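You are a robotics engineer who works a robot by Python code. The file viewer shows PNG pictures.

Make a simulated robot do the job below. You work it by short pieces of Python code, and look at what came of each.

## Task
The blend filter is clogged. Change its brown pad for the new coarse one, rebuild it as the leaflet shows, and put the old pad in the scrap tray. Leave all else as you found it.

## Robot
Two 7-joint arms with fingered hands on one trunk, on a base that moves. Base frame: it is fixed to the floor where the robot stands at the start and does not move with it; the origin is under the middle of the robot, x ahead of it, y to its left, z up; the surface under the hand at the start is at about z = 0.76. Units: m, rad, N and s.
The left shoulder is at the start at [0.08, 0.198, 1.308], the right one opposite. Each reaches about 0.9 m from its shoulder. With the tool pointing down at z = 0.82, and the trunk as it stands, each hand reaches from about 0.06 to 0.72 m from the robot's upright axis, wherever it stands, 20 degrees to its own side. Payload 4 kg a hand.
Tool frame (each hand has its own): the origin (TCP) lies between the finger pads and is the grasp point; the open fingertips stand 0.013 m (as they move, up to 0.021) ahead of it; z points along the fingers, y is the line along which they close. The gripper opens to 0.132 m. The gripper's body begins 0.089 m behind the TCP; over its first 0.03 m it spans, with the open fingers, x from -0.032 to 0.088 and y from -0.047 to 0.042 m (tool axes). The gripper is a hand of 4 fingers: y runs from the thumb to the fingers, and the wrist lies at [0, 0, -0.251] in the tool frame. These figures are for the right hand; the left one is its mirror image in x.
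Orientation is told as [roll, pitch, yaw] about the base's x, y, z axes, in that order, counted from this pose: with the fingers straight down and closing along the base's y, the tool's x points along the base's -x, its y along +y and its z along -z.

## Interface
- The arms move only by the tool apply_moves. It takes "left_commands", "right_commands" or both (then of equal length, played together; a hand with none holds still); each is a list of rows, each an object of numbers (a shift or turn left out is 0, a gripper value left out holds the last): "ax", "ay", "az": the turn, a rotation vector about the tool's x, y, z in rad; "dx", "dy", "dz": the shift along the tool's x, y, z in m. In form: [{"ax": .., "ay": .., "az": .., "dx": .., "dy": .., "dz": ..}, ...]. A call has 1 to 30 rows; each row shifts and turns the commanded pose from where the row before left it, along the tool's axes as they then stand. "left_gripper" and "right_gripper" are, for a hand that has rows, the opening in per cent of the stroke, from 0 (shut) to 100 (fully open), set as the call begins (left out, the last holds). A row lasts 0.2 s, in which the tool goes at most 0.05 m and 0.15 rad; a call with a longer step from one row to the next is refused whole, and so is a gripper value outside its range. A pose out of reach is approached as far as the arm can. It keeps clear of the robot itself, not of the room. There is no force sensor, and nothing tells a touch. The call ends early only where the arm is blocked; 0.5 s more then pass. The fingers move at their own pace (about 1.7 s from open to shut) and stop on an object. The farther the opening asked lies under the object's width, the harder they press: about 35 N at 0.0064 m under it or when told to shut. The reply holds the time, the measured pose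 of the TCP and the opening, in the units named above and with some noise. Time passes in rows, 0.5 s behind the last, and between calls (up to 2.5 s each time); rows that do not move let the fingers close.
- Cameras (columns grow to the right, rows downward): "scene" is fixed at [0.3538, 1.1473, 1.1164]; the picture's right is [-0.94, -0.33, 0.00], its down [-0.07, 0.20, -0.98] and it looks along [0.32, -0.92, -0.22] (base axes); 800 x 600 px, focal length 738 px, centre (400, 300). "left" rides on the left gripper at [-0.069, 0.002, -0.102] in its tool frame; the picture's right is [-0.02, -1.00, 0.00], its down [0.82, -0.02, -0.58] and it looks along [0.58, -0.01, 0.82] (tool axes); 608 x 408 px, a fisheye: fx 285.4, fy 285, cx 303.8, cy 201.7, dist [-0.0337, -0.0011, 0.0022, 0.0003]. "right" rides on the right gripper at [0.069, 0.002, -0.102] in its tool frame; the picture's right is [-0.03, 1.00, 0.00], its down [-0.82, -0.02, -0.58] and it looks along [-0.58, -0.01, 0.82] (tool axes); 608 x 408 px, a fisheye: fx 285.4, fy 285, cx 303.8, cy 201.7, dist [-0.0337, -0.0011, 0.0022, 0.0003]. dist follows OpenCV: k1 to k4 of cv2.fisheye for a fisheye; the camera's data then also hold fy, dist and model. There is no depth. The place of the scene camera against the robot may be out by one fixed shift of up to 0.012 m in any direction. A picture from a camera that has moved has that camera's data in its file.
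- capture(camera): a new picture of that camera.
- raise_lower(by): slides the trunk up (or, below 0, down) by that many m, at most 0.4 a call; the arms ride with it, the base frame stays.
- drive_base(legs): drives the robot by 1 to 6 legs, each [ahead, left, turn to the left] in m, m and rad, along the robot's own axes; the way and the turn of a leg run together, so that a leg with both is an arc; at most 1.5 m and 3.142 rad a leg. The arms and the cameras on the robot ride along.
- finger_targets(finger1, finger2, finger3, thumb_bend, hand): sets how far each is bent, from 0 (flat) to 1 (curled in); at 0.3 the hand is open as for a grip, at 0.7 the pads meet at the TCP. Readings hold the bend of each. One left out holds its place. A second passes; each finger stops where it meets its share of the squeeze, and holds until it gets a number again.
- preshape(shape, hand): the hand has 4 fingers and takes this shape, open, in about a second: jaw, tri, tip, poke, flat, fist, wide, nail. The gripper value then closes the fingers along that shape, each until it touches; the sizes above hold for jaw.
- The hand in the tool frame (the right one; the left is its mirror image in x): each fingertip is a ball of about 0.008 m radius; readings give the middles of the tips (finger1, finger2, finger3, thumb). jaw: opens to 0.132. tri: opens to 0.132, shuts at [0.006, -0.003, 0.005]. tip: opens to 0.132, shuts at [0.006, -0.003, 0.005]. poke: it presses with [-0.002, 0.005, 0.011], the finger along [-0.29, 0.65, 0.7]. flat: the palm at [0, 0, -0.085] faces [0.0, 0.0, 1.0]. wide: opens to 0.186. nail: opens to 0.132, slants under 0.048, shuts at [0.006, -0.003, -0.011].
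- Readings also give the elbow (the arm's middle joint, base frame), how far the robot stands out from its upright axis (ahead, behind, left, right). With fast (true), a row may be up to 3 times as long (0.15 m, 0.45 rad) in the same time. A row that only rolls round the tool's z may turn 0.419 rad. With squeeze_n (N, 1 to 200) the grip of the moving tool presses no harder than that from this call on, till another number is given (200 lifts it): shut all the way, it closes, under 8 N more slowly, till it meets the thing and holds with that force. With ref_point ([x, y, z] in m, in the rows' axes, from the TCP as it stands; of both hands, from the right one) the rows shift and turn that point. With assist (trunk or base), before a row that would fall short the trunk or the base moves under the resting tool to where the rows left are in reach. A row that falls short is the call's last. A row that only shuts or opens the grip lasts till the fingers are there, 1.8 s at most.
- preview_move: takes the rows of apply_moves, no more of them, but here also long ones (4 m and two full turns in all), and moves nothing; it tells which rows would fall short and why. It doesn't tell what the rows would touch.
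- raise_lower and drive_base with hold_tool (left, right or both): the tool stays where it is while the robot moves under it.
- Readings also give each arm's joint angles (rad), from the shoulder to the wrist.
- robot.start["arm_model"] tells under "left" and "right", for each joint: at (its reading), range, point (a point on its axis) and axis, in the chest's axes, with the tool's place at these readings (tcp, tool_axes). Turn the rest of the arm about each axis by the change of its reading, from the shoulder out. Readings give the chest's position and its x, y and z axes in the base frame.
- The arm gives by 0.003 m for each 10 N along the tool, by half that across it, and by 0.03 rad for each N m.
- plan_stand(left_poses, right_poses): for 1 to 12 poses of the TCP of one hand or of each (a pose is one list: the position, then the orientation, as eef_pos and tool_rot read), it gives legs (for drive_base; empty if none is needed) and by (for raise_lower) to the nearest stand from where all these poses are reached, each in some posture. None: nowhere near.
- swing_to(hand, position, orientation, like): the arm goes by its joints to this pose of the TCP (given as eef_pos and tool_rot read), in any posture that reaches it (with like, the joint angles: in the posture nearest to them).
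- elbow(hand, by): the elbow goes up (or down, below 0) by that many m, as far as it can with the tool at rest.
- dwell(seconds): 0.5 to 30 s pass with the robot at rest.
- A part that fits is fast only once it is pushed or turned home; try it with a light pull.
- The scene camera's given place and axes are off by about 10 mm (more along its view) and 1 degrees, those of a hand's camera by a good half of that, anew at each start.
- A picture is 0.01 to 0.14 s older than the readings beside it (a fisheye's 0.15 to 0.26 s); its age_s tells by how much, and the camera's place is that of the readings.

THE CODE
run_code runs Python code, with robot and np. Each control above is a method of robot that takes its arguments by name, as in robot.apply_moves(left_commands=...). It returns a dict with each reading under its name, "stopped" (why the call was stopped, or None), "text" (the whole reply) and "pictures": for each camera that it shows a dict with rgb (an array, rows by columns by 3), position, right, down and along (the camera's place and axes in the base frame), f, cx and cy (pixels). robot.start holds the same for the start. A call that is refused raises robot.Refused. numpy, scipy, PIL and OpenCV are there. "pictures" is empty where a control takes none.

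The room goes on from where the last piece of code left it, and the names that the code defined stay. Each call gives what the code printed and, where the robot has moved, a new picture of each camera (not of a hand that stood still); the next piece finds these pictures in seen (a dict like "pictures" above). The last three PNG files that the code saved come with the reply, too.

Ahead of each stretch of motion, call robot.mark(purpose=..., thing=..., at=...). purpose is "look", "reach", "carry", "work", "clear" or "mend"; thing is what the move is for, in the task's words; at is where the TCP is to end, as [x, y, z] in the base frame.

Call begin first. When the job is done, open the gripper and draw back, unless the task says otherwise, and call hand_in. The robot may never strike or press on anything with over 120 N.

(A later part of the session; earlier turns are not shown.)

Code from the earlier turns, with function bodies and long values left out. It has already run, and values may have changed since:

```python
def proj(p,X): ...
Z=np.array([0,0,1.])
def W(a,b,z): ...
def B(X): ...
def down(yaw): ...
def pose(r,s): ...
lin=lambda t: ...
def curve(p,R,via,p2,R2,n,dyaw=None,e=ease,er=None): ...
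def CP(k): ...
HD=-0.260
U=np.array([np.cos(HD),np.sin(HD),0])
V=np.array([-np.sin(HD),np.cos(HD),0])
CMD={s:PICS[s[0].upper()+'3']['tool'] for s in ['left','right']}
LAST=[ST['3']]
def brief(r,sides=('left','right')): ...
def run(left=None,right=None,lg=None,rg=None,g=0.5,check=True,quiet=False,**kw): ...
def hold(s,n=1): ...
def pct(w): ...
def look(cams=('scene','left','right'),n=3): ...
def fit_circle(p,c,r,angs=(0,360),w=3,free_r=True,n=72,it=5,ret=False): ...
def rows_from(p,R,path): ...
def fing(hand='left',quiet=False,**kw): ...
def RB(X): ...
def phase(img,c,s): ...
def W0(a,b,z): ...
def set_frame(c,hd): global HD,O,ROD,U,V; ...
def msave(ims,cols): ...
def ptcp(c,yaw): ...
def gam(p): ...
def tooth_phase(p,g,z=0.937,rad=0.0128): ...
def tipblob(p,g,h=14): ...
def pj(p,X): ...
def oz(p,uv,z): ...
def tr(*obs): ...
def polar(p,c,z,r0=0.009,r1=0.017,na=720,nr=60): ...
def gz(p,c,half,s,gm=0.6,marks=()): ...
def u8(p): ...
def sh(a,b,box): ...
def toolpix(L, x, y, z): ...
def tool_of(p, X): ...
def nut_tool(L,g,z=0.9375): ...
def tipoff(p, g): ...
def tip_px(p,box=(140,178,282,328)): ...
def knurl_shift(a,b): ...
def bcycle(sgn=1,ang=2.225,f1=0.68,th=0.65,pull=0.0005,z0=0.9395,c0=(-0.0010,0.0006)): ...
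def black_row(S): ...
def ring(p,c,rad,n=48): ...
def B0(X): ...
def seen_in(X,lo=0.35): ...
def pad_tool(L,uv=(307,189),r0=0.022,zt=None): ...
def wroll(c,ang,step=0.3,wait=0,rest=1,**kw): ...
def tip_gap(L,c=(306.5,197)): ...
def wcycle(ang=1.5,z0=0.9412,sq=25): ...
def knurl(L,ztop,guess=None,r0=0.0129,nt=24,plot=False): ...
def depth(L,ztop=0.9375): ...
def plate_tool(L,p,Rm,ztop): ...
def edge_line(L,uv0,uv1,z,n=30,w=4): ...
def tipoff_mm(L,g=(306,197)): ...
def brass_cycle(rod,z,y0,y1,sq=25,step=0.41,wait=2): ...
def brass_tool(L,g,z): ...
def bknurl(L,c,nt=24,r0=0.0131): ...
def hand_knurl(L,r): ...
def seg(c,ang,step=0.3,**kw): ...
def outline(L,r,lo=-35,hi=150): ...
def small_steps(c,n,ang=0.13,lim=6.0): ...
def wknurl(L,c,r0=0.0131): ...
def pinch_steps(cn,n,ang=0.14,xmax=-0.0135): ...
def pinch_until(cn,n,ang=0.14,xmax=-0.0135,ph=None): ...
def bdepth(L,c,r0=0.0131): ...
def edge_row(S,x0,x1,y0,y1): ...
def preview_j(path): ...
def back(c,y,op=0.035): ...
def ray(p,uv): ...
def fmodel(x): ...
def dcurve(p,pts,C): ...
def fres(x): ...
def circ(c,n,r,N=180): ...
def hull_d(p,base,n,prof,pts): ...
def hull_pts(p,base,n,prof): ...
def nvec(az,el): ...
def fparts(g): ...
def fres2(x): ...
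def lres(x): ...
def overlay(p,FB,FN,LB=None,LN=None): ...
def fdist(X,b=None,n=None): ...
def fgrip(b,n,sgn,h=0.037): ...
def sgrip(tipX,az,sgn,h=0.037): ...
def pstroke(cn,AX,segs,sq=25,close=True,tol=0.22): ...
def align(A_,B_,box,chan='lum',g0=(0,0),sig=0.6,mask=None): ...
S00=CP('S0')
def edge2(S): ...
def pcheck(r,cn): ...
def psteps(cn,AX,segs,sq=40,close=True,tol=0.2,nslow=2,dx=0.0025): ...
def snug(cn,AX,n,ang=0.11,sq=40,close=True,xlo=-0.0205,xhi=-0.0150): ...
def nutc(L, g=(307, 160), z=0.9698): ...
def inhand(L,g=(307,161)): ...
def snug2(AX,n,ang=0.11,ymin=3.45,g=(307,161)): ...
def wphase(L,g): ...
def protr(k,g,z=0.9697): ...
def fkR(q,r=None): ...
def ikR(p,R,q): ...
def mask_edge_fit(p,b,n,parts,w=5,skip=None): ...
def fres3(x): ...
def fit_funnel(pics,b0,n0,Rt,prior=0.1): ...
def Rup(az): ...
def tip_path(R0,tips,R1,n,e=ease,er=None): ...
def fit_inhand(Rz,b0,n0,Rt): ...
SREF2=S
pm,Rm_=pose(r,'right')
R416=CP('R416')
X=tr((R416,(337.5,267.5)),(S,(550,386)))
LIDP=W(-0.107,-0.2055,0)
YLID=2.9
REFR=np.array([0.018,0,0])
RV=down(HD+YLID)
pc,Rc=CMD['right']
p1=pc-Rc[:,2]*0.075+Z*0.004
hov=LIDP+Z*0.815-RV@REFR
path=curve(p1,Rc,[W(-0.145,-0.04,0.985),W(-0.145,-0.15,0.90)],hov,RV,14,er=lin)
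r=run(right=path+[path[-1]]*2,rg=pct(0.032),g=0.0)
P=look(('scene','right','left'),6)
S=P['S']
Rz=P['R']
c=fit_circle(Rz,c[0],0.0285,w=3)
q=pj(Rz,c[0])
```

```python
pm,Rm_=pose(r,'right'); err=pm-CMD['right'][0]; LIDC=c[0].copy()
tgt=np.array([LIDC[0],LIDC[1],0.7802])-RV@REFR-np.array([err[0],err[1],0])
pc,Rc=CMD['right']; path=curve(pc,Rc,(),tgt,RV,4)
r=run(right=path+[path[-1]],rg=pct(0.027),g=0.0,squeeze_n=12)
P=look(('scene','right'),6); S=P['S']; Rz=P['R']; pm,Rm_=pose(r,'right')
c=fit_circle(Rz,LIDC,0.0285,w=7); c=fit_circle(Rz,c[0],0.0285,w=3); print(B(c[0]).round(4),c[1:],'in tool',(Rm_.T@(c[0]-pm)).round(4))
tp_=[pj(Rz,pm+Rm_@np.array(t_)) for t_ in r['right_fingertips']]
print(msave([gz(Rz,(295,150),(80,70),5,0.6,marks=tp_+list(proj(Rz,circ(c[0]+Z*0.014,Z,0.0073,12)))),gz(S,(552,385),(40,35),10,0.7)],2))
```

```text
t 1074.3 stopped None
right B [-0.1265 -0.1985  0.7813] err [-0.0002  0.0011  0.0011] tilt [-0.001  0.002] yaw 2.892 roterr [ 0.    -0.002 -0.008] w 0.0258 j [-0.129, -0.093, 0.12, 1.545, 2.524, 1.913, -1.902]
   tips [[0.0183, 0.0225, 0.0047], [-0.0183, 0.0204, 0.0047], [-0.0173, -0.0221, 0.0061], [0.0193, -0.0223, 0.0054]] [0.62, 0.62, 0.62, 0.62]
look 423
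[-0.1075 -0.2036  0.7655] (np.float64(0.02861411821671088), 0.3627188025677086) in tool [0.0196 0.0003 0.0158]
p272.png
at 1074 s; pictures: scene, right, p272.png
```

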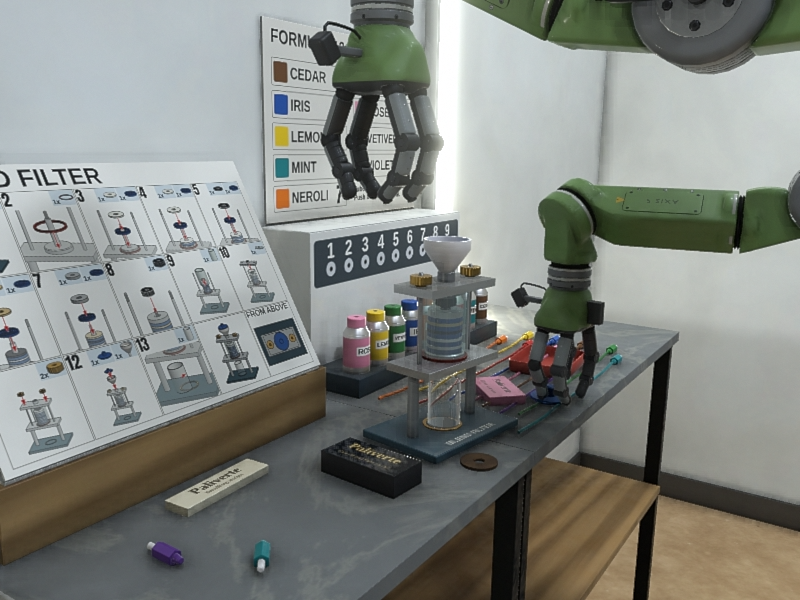

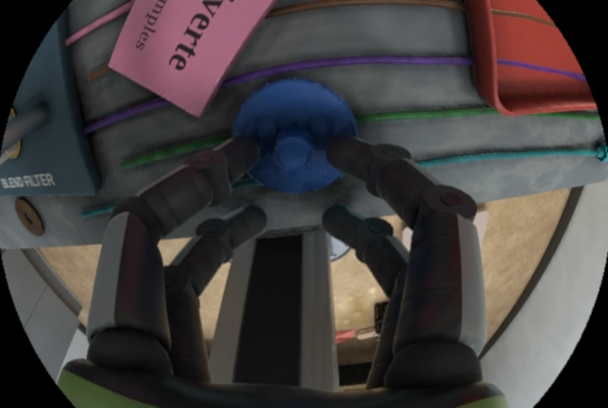

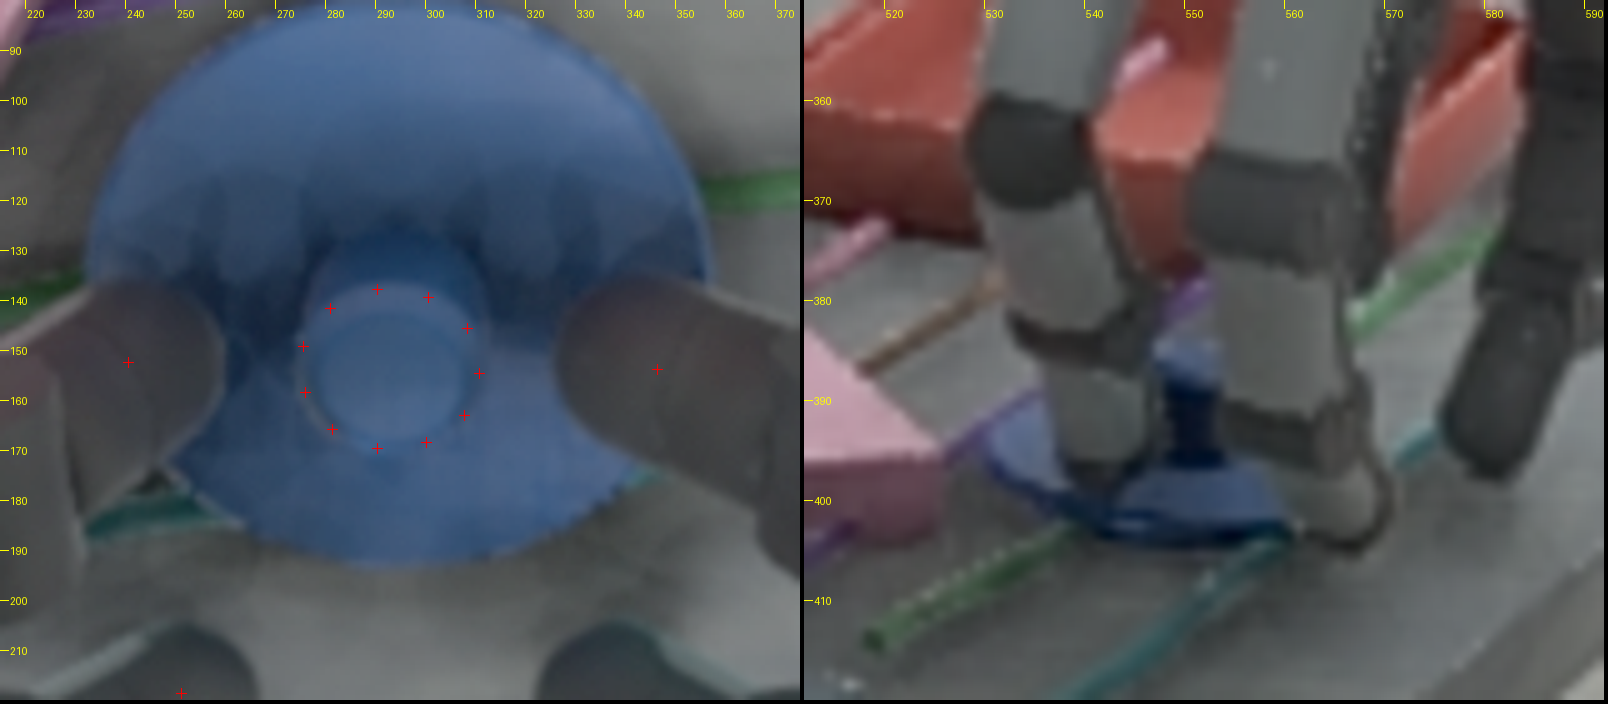

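```python
o=look(('scene','right'))
S,Rz=o['S'],o['R']
brief(LAST[0],('right',))
LID=W(-0.1075,-0.2036,0.7655)
c_,r_,e_=fit_circle(Rz,LID,0.0285); print(B(c_),r_,e_)
pR,RR=pose(LAST[0],'right'); print(RR.T@(c_-pR))
from PIL import Image
f=msave([gz(Rz,pj(Rz,LID),110,3,0.7),gz(S,pj(S,LID+0.02*Z),55,6,0.7)],2); print(f)
```

```text
look 424
t 1074.3 stopped None
right B [-0.1265 -0.1985  0.7813] err [-0.0002  0.0011  0.0011] tilt [-0.001  0.002] yaw 2.892 roterr [ 0.    -0.002 -0.008] w 0.0258 j [-0.129, -0.093, 0.12, 1.545, 2.524, 1.913, -1.902]
   tips [[0.0183, 0.0225, 0.0047], [-0.0183, 0.0204, 0.0047], [-0.0173, -0.0221, 0.0061], [0.0193, -0.0223, 0.0054]] [0.62, 0.62, 0.62, 0.62]
[-0.1075777  -0.20347567  0.7655    ] 0.028659014642284177 0.32567800837710303
[0.0194868  0.00014883 0.01583886]
p273.png
at 1074 s; pictures: p273.png
```

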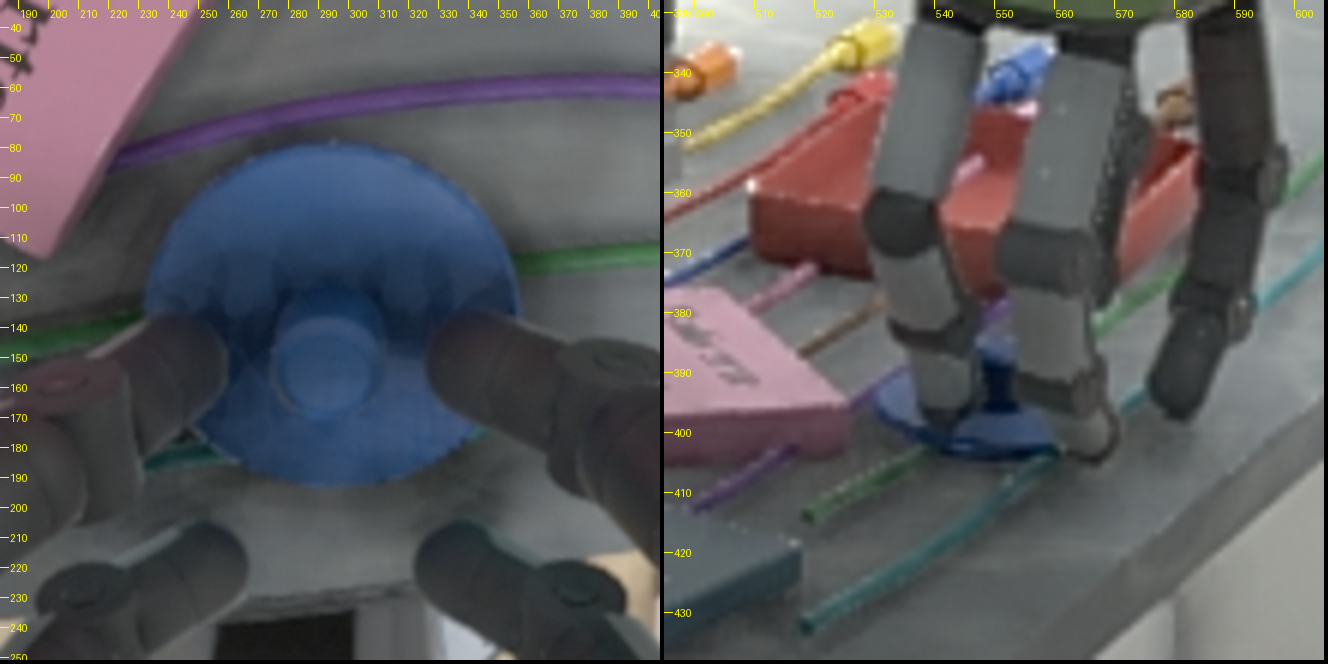

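```python
p,R=CMD['right']
robot.mark(purpose='reach',thing='funnel lid',at=list(map(float,p-0.0012*Z)))
p2=p-0.0012*Z+R@np.array([0.0006,0,0])
r=run(right=[(p2,R)]*2,rg=0,g=0.0,squeeze_n=10)
r=run(right=hold('right',3),g=0.0)
o=look(('scene','right'));S,Rz=o['S'],o['R']
c_,r_,e_=fit_circle(Rz,LID,0.0285); print(B(c_),r_,e_)
pR,RR=pose(LAST[0],'right'); print(RR.T@(c_-pR))
f=msave([gz(Rz,pj(Rz,LID),110,3,0.7),gz(S,pj(S,LID+0.02*Z),55,6,0.7)],2); print(f)
```

```text
t 1075.1 stopped None
right B [-0.1234 -0.198   0.7821] err [0.0023 0.0018 0.0031] tilt [-0.001  0.004] yaw 2.892 roterr [-0.001 -0.004 -0.008] w 0.0075 j [-0.127, -0.091, 0.12, 1.546, 2.529, 1.908, -1.901]
   tips [[0.0186, 0.0156, 0.0057], [-0.0174, 0.0131, 0.0057], [-0.0177, -0.0109, 0.0059], [0.0189, -0.0128, 0.006]] [0.65, 0.67, 0.68, 0.68]
t 1075.9 stopped None
right B [-0.1246 -0.1978  0.7808] err [0.001  0.002  0.0018] tilt [-0.001  0.003] yaw 2.892 roterr [-0.    -0.003 -0.007] w 0.008 j [-0.127, -0.091, 0.119, 1.543, 2.531, 1.904, -1.899]
   tips [[0.0182, 0.0156, 0.0034], [-0.0181, 0.0065, 0.0045], [-0.0183, -0.0041, 0.005], [0.019, -0.0127, 0.0043]] [0.66, 0.71, 0.72, 0.67]
look 425
[-0.10840639 -0.20398544  0.7655    ] 0.02880629357611905 0.44122006451703105
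[0.01722835 0.00205192 0.01534971]
p274.png
at 1076 s; pictures: scene, right, p274.png
```

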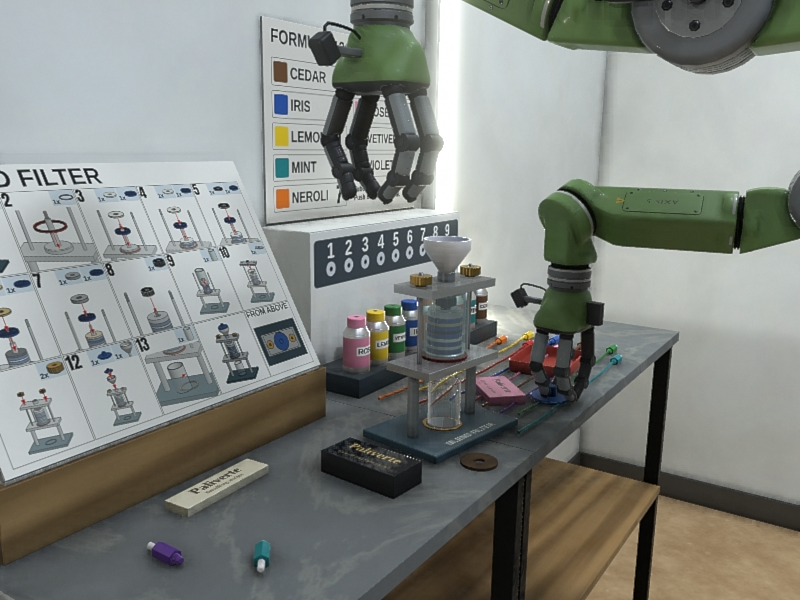

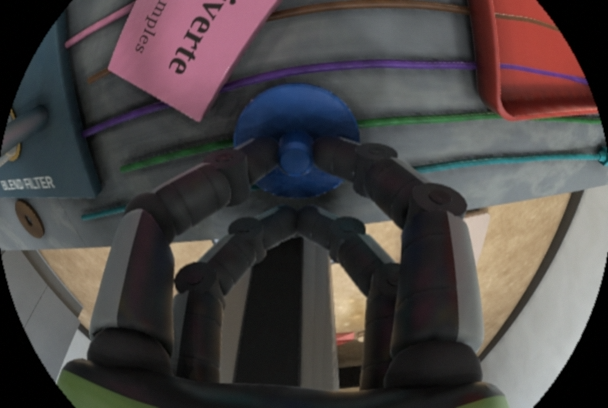

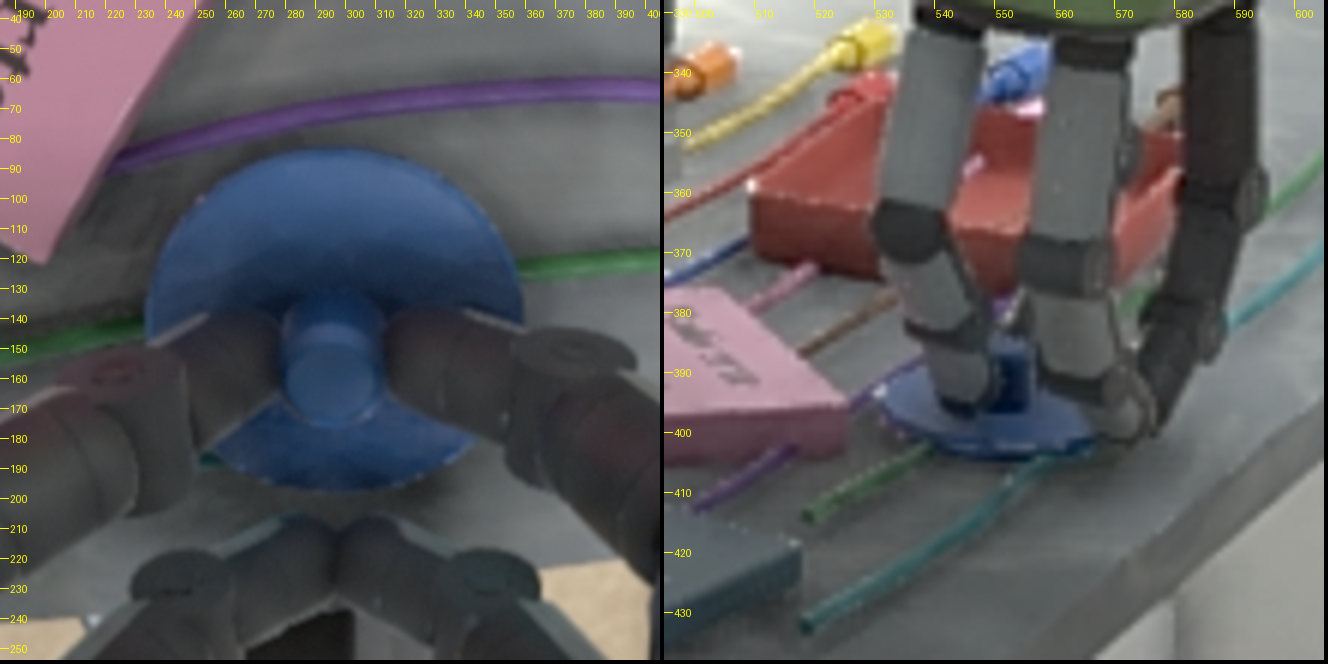

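```python
p,R=CMD['right']
SK=W(-0.0203,-0.0108,1.027)
robot.mark(purpose='carry',thing='funnel lid',at=list(map(float,SK-R@np.array([0.0175,0.002,0]))))
path=[(p+dz*Z,R) for dz in (0.004,0.012,0.025,0.045,0.07,0.09,0.10)]
r=run(right=path+[path[-1]],g=0.0)
o=look(('scene','right'));S,Rz=o['S'],o['R']
pR,RR=pose(LAST[0],'right'); c0=pR+RR@np.array([0.0172,0.002,0.0153])
c_,r_,e_=fit_circle(Rz,c0,0.0287); print(B(c_),r_,e_, RR.T@(c_-pR))
f=msave([gz(Rz,pj(Rz,c0),110,3,0.7),gz(S,pj(S,c0+0.01*Z),40,8,0.7)],2); print(f)
```

```text
t 1077.8 stopped None
right B [-0.1245 -0.1986  0.8785] err [ 0.0011  0.0011 -0.0005] tilt [ 0.    -0.001] yaw 2.893 roterr [ 0.     0.001 -0.006] w 0.0068 j [-0.126, -0.19, 0.339, 1.714, 2.255, 2.367, -2.175]
   tips [[0.0177, 0.0159, 0.005], [-0.0176, 0.0064, 0.0053], [-0.0183, -0.0051, 0.0048], [0.0191, -0.0119, 0.0041]] [0.66, 0.7, 0.71, 0.67]
look 426
[-0.10820921 -0.205439    0.86318281] 0.02865782435175602 0.4120371485202434 [0.01749383 0.00258193 0.01529971]
p275.png
at 1078 s; pictures: scene, right, p275.png
```

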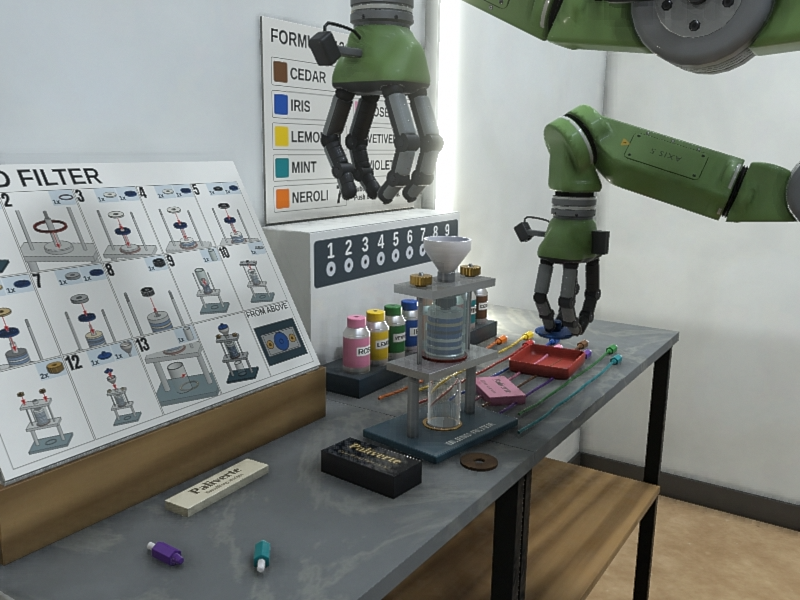

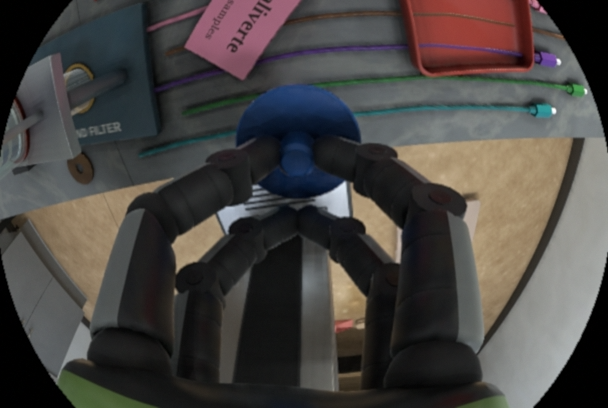

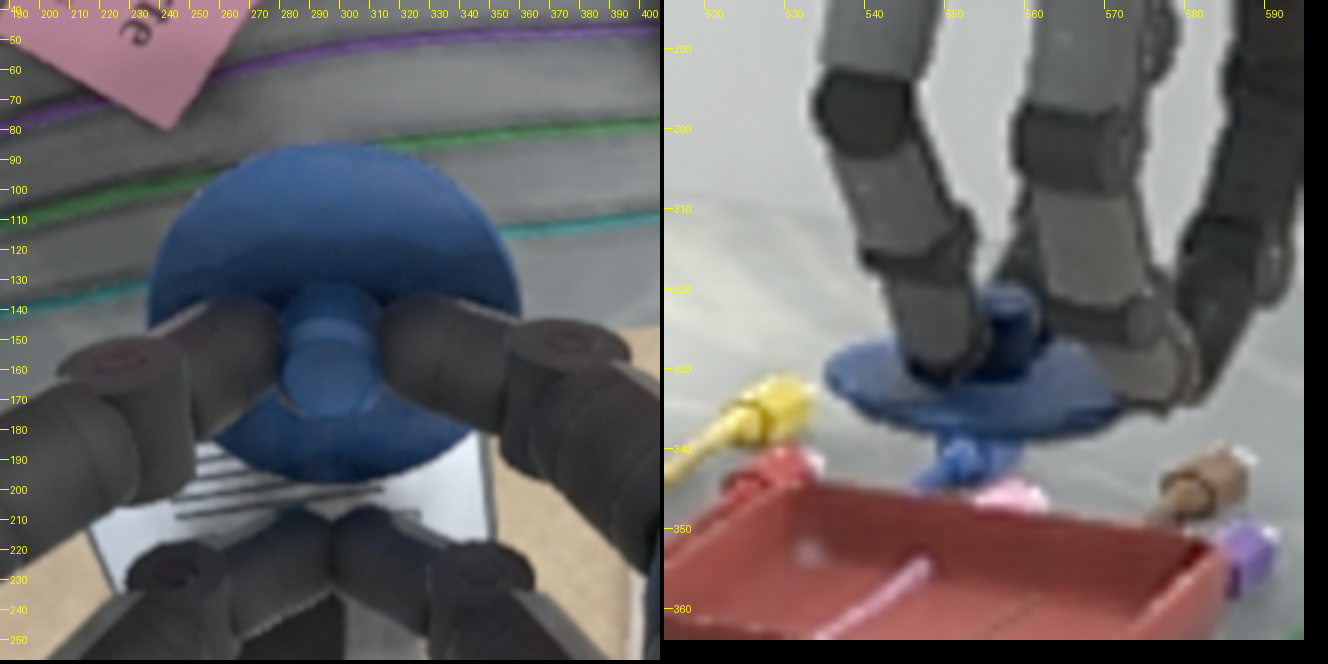

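```python
p,R=CMD['right']
LT=np.array([0.0175,0.0026,0.0153])
H=W(-0.0205,-0.0112,1.048)-R@np.array([LT[0],LT[1],0])
print(B(H))
path=curve(p,R,[W(-0.115,-0.175,0.98),W(-0.075,-0.09,1.06)],H,R,16)
pv=robot.preview_move(right_commands=rows_from(p,R,path)); print(pv['text'])
for q,_ in path: print(B(q).round(3))
```

```text
[-0.03686972 -0.00448865  1.048     ]
every row is in reach
right fingertips at the last pose, as now bent (base frame): [[0.586, 0.265, 1.042], [0.556, 0.287, 1.042], [0.561, 0.299, 1.042], [0.598, 0.291, 1.042]]
[-0.126 -0.199  0.89 ]
[-0.125 -0.197  0.906]
[-0.123 -0.194  0.924]
[-0.121 -0.189  0.944]
[-0.118 -0.182  0.964]
[-0.114 -0.173  0.984]
[-0.108 -0.16   1.006]
[-0.1   -0.143  1.028]
[-0.09  -0.123  1.047]
[-0.081 -0.102  1.058]
[-0.072 -0.083  1.06 ]
[-0.063 -0.063  1.06 ]
[-0.055 -0.045  1.058]
[-0.047 -0.028  1.055]
[-0.041 -0.015  1.051]
[-0.037 -0.004  1.048]
at 1078 s; pictures: scene
```

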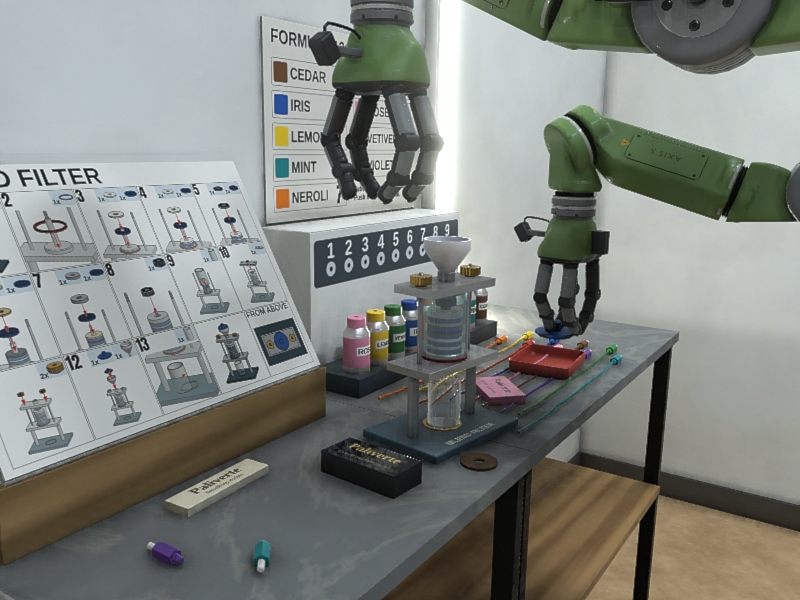

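```python
r=run(right=path+[path[-1]]*2,g=0.0)
o=look();S,L,Rz=o['S'],o['L'],o['R']
pR,RR=pose(LAST[0],'right'); c0=pR+RR@LT
c_,r_,e_=fit_circle(Rz,c0,0.0287); print(B(c_),r_,e_, RR.T@(c_-pR))
FT=W(-0.0203,-0.0108,1.010)
f=msave([gz(Rz,pj(Rz,c0),110,3,0.7),gz(S,pj(S,FT+0.01*Z),40,8,0.8),gz(L,pj(L,FT+0.01*Z),55,6,0.8)],3); print(f)
```

```text
t 1082.3 stopped None
right B [-0.0358 -0.0062  1.0468] err [ 0.0011 -0.0017 -0.0012] tilt [ 0.001 -0.001] yaw 2.893 roterr [-0.001  0.001 -0.006] w 0.0073 j [-0.545, 0.058, 1.063, 0.904, 1.963, 2.731, -2.046]
   tips [[0.0181, 0.0154, 0.0045], [-0.0176, 0.0064, 0.0053], [-0.0183, -0.0051, 0.0048], [0.0191, -0.0119, 0.0041]] [0.66, 0.7, 0.71, 0.67]
look 427
[-0.0200504  -0.01285458  1.03148512] 0.028970541926097288 0.3828491450031697 [0.01688742 0.00257048 0.01530058]
p276.png
at 1082 s; pictures: scene, right, p276.png
```

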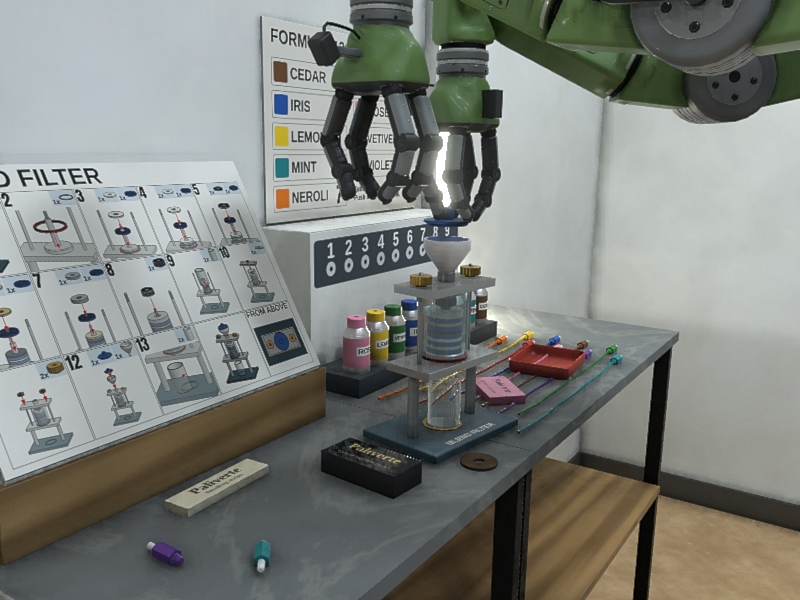

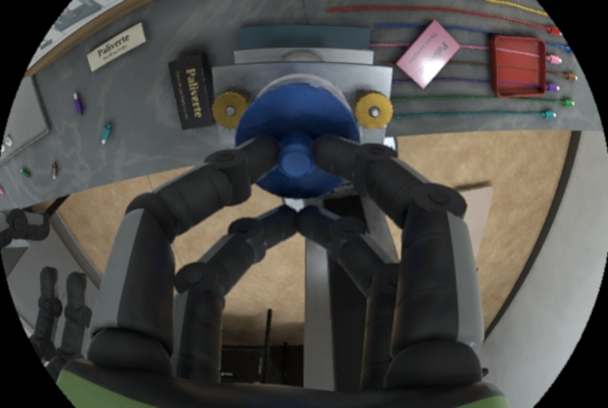

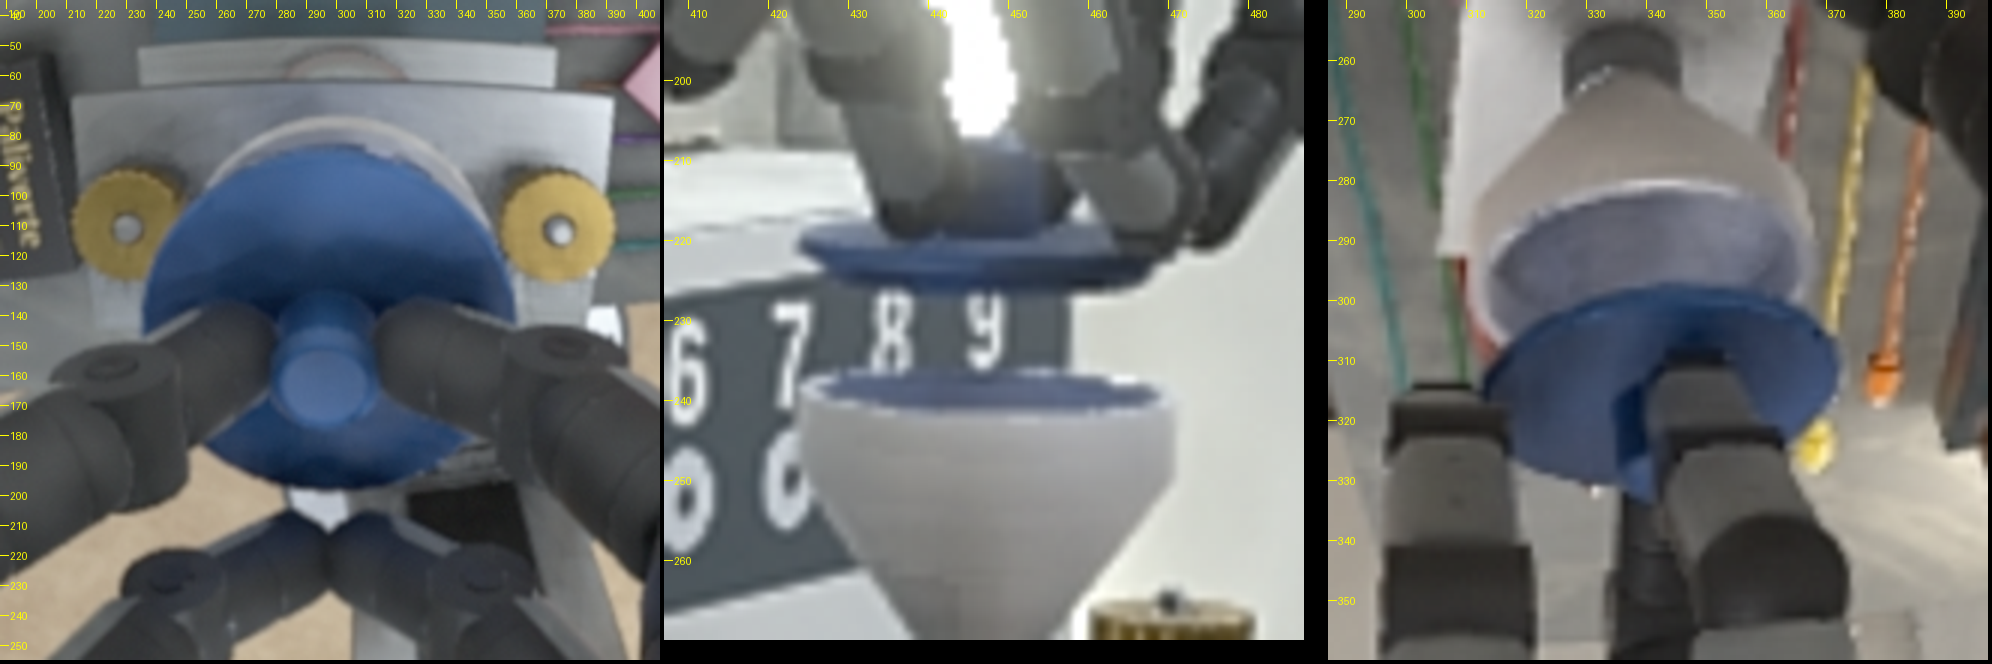

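```python
from scipy.optimize import least_squares
from PIL import ImageDraw
def ov(p,cs,cen,half,s,gm=0.8):
    marks=[]
    im=gz(p,cen,half,s,gm)
    return im
# right cam: funnel outer rim far arc
for ang in [(-60,30),(-70,40)]:
    cf,rf,ef=fit_circle(Rz,W(-0.0205,-0.0118,1.010),0.0285,angs=ang,free_r=False,w=2.5); print('R funnel',B(cf).round(4),ef)
cl,rl,el=fit_circle(Rz,c_,0.0285,angs=(-120,100),free_r=True); print('R lid',B(cl).round(4),rl,el)
print('L',pj(L,W(-0.0205,-0.0118,1.010)),pj(L,c_),'S',pj(S,W(-0.0205,-0.0118,1.010)),pj(S,c_))
```

```text
R funnel [-0.0207 -0.0133  1.01  ] 0.19440613526082395
R funnel [-0.0211 -0.0105  1.01  ] 0.6370438254214728
R lid [-0.0182 -0.013   1.0315] 0.027852990389304545 0.6256344417557537
L [341.04379991 297.18741022] [343.57357286 315.30768907] S [447.34976511 237.96846074] [447.91806123 220.08585253]
at 1082 s; pictures: none, as the robot has not moved
```

```python
cF=W(-0.0207,-0.0128,1.010); cL=c_
def mk(p): return [proj(p,circ(cF,Z,0.0285,60)),proj(p,circ(cL,Z,0.0287,60))]
f=msave([gz(Rz,pj(Rz,c0)-[0,15],75,5,0.7,mk(Rz)),gz(S,pj(S,FT+0.01*Z),32,11,0.8,mk(S)),gz(L,pj(L,FT+0.01*Z),42,9,0.8,mk(L))],3); print(f)
```

```text
p277.png
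at 1082 s; pictures: none, as the robot has not moved
```

View /workdir/runs/start0/p277.png

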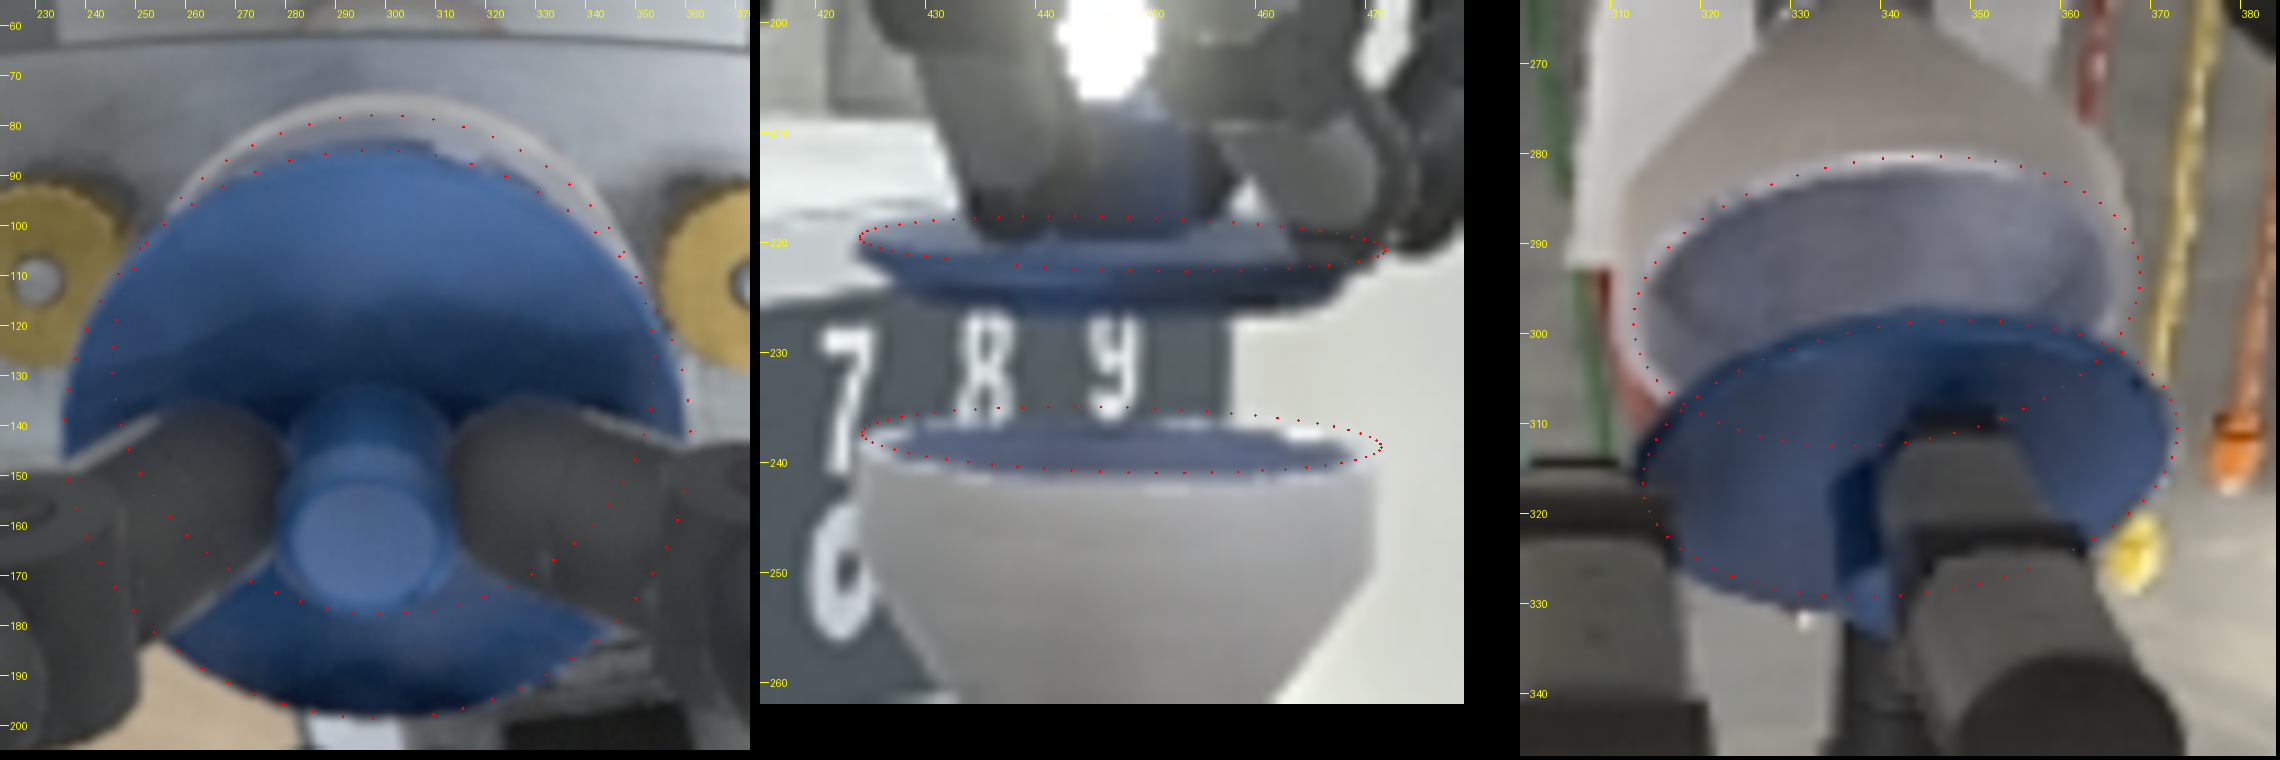

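```python
p,R=CMD['right']
p2=p-0.0005*U-0.001*V-0.0155*Z
r=run(right=curve(p,R,[],p2,R,4)+[(p2,R)]*2,g=0.0)
o=look();S,L,Rz=o['S'],o['L'],o['R']
pR,RR=pose(LAST[0],'right'); c0=pR+RR@LT
c_,r_,e_=fit_circle(Rz,c0,0.0287); print(B(c_),r_,e_, RR.T@(c_-pR))
cL=c_
f=msave([gz(Rz,pj(Rz,c0)-[0,15],75,5,0.7),gz(S,pj(S,FT+0.005*Z),32,11,0.8),gz(L,pj(L,FT+0.005*Z),42,9,0.8)],3); print(f)
```

```text
t 1083.6 stopped None
right B [-0.0364 -0.0052  1.0317] err [ 0.0009  0.0003 -0.0008] tilt [ 0.001 -0.001] yaw 2.893 roterr [-0.001  0.001 -0.006] w 0.0073 j [-0.548, 0.052, 1.011, 0.929, 2.042, 2.642, -1.967]
   tips [[0.0181, 0.0154, 0.0045], [-0.0176, 0.0064, 0.0053], [-0.0183, -0.0051, 0.0048], [0.0191, -0.0119, 0.0041]] [0.66, 0.7, 0.71, 0.67]
look 428
[-0.02034268 -0.01165896  1.01638512] 0.028922972615101794 0.3184074505006944 [0.01719082 0.00231091 0.01530002]
p278.png
at 1084 s; pictures: scene, right
```

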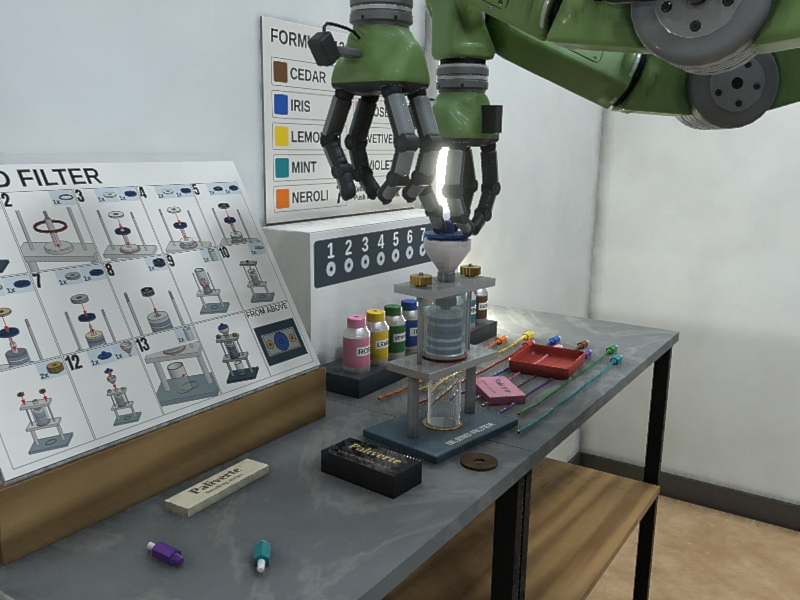

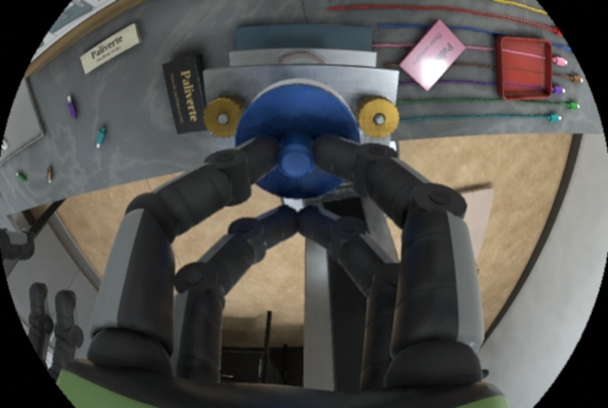

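View /workdir/runs/start0/p278.png

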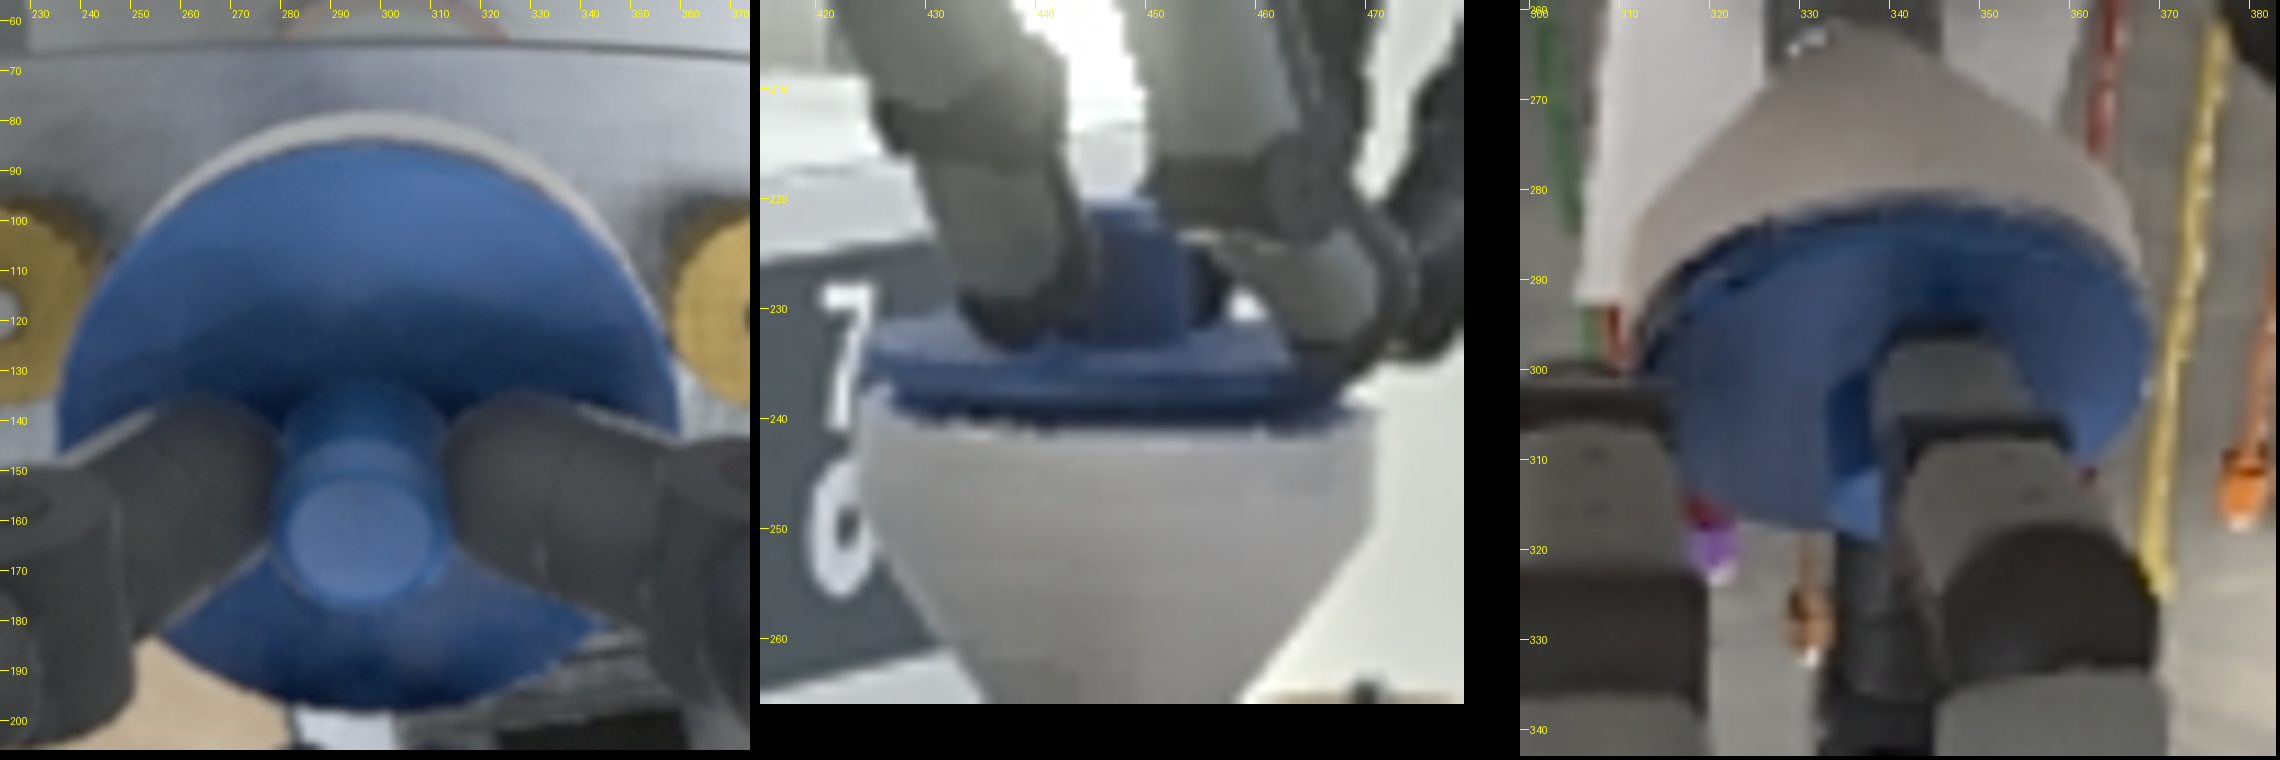

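```python
p,R=CMD['right']
p2=p-0.0003*U-0.0009*V-0.0055*Z
r=run(right=curve(p,R,[],p2,R,3)+[(p2,R)]*2,g=0.0)
o=look();S,L,Rz=o['S'],o['L'],o['R']
pR,RR=pose(LAST[0],'right'); c0=pR+RR@LT
c_,r_,e_=fit_circle(Rz,c0,0.0287); print(B(c_),r_,e_, RR.T@(c_-pR))
print(sh(SREF2,S,(375,355,470,445)))
f=msave([gz(Rz,pj(Rz,c0)-[0,15],75,4,0.7),gz(S,pj(S,FT+0.005*Z),30,10,0.8),gz(L,pj(L,FT+0.005*Z),42,7,0.8)],3); print(f)
```

```text
t 1084.7 stopped None
right B [-0.0368 -0.0067  1.0274] err [ 0.0009 -0.0003  0.0004] tilt [ 0.    -0.001] yaw 2.893 roterr [ 0.     0.001 -0.006] w 0.0073 j [-0.545, 0.051, 0.993, 0.944, 2.056, 2.625, -1.955]
   tips [[0.0181, 0.0154, 0.0045], [-0.0176, 0.0064, 0.0053], [-0.0183, -0.0051, 0.0048], [0.0191, -0.0119, 0.0041]] [0.66, 0.7, 0.71, 0.67]
look 429
[-0.02117885 -0.01253723  1.01208251] 0.028701147516893857 0.24200119357681055 [0.01661922 0.00185993 0.01530088]
[ 0.01 -0.01]
p279.png
at 1085 s; pictures: scene, right, p279.png
```

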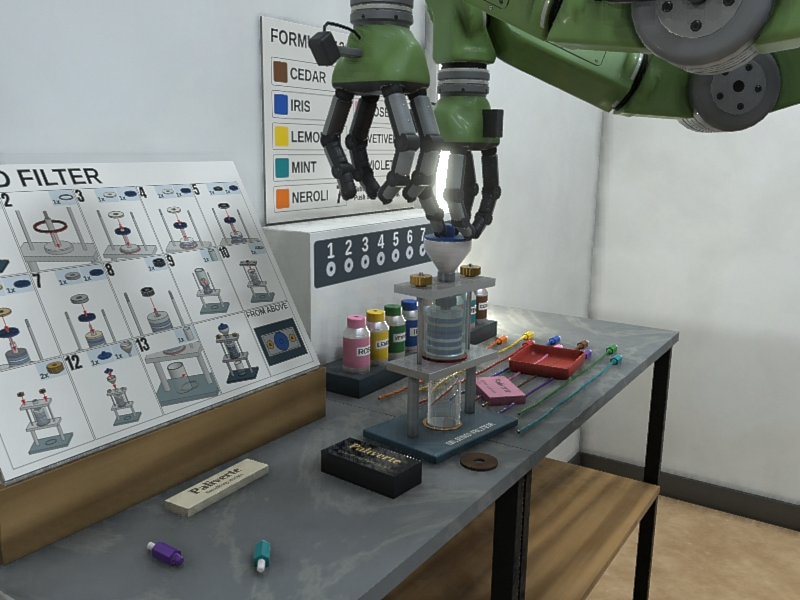

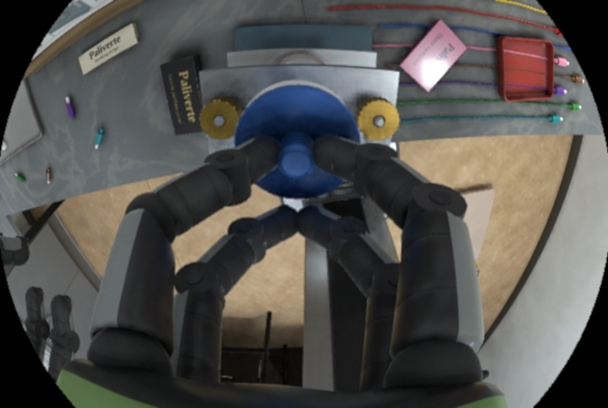

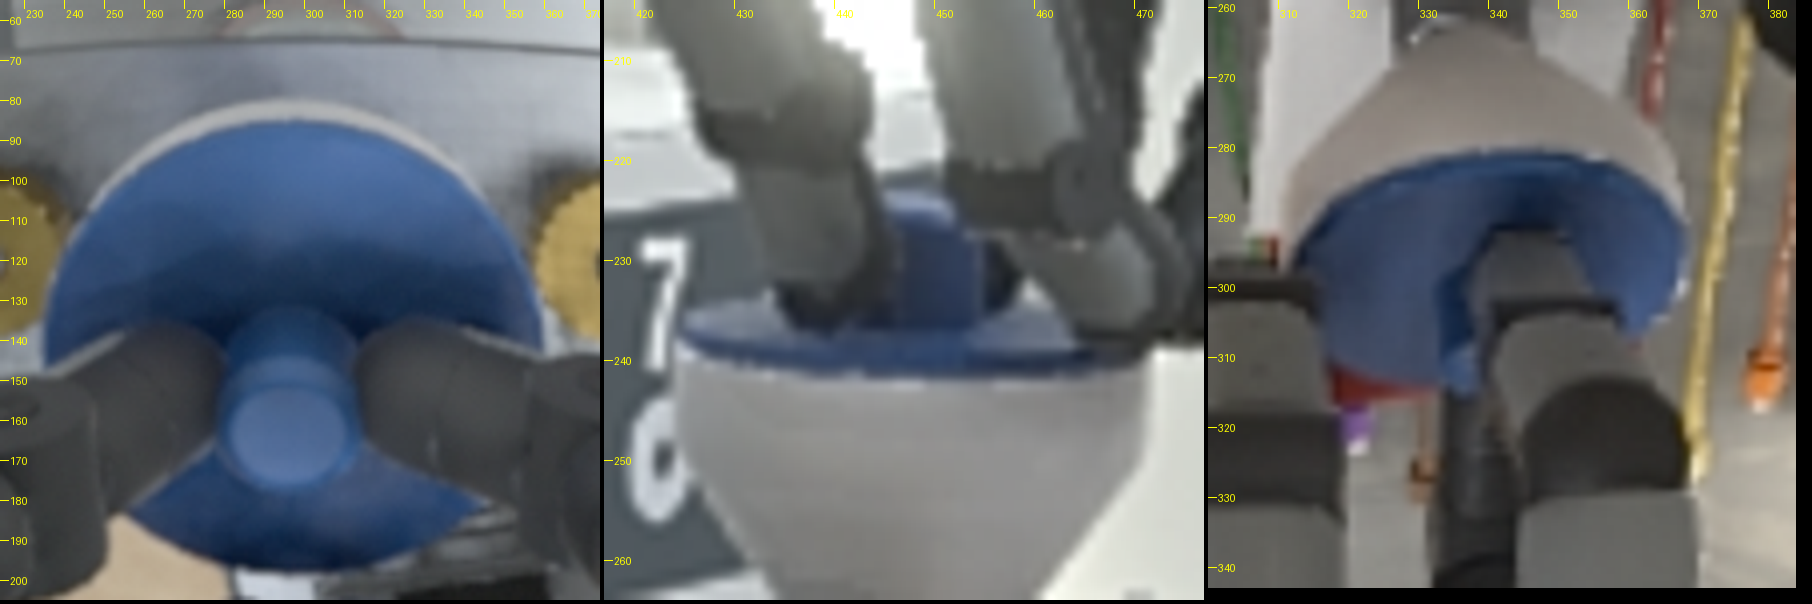

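```python
f=msave([gz(S00,(443,245),40,10,0.8),gz(S,(447,245),40,10,0.8)],2); print(f)
```

```text
p280.png
at 1085 s; pictures: p280.png
```

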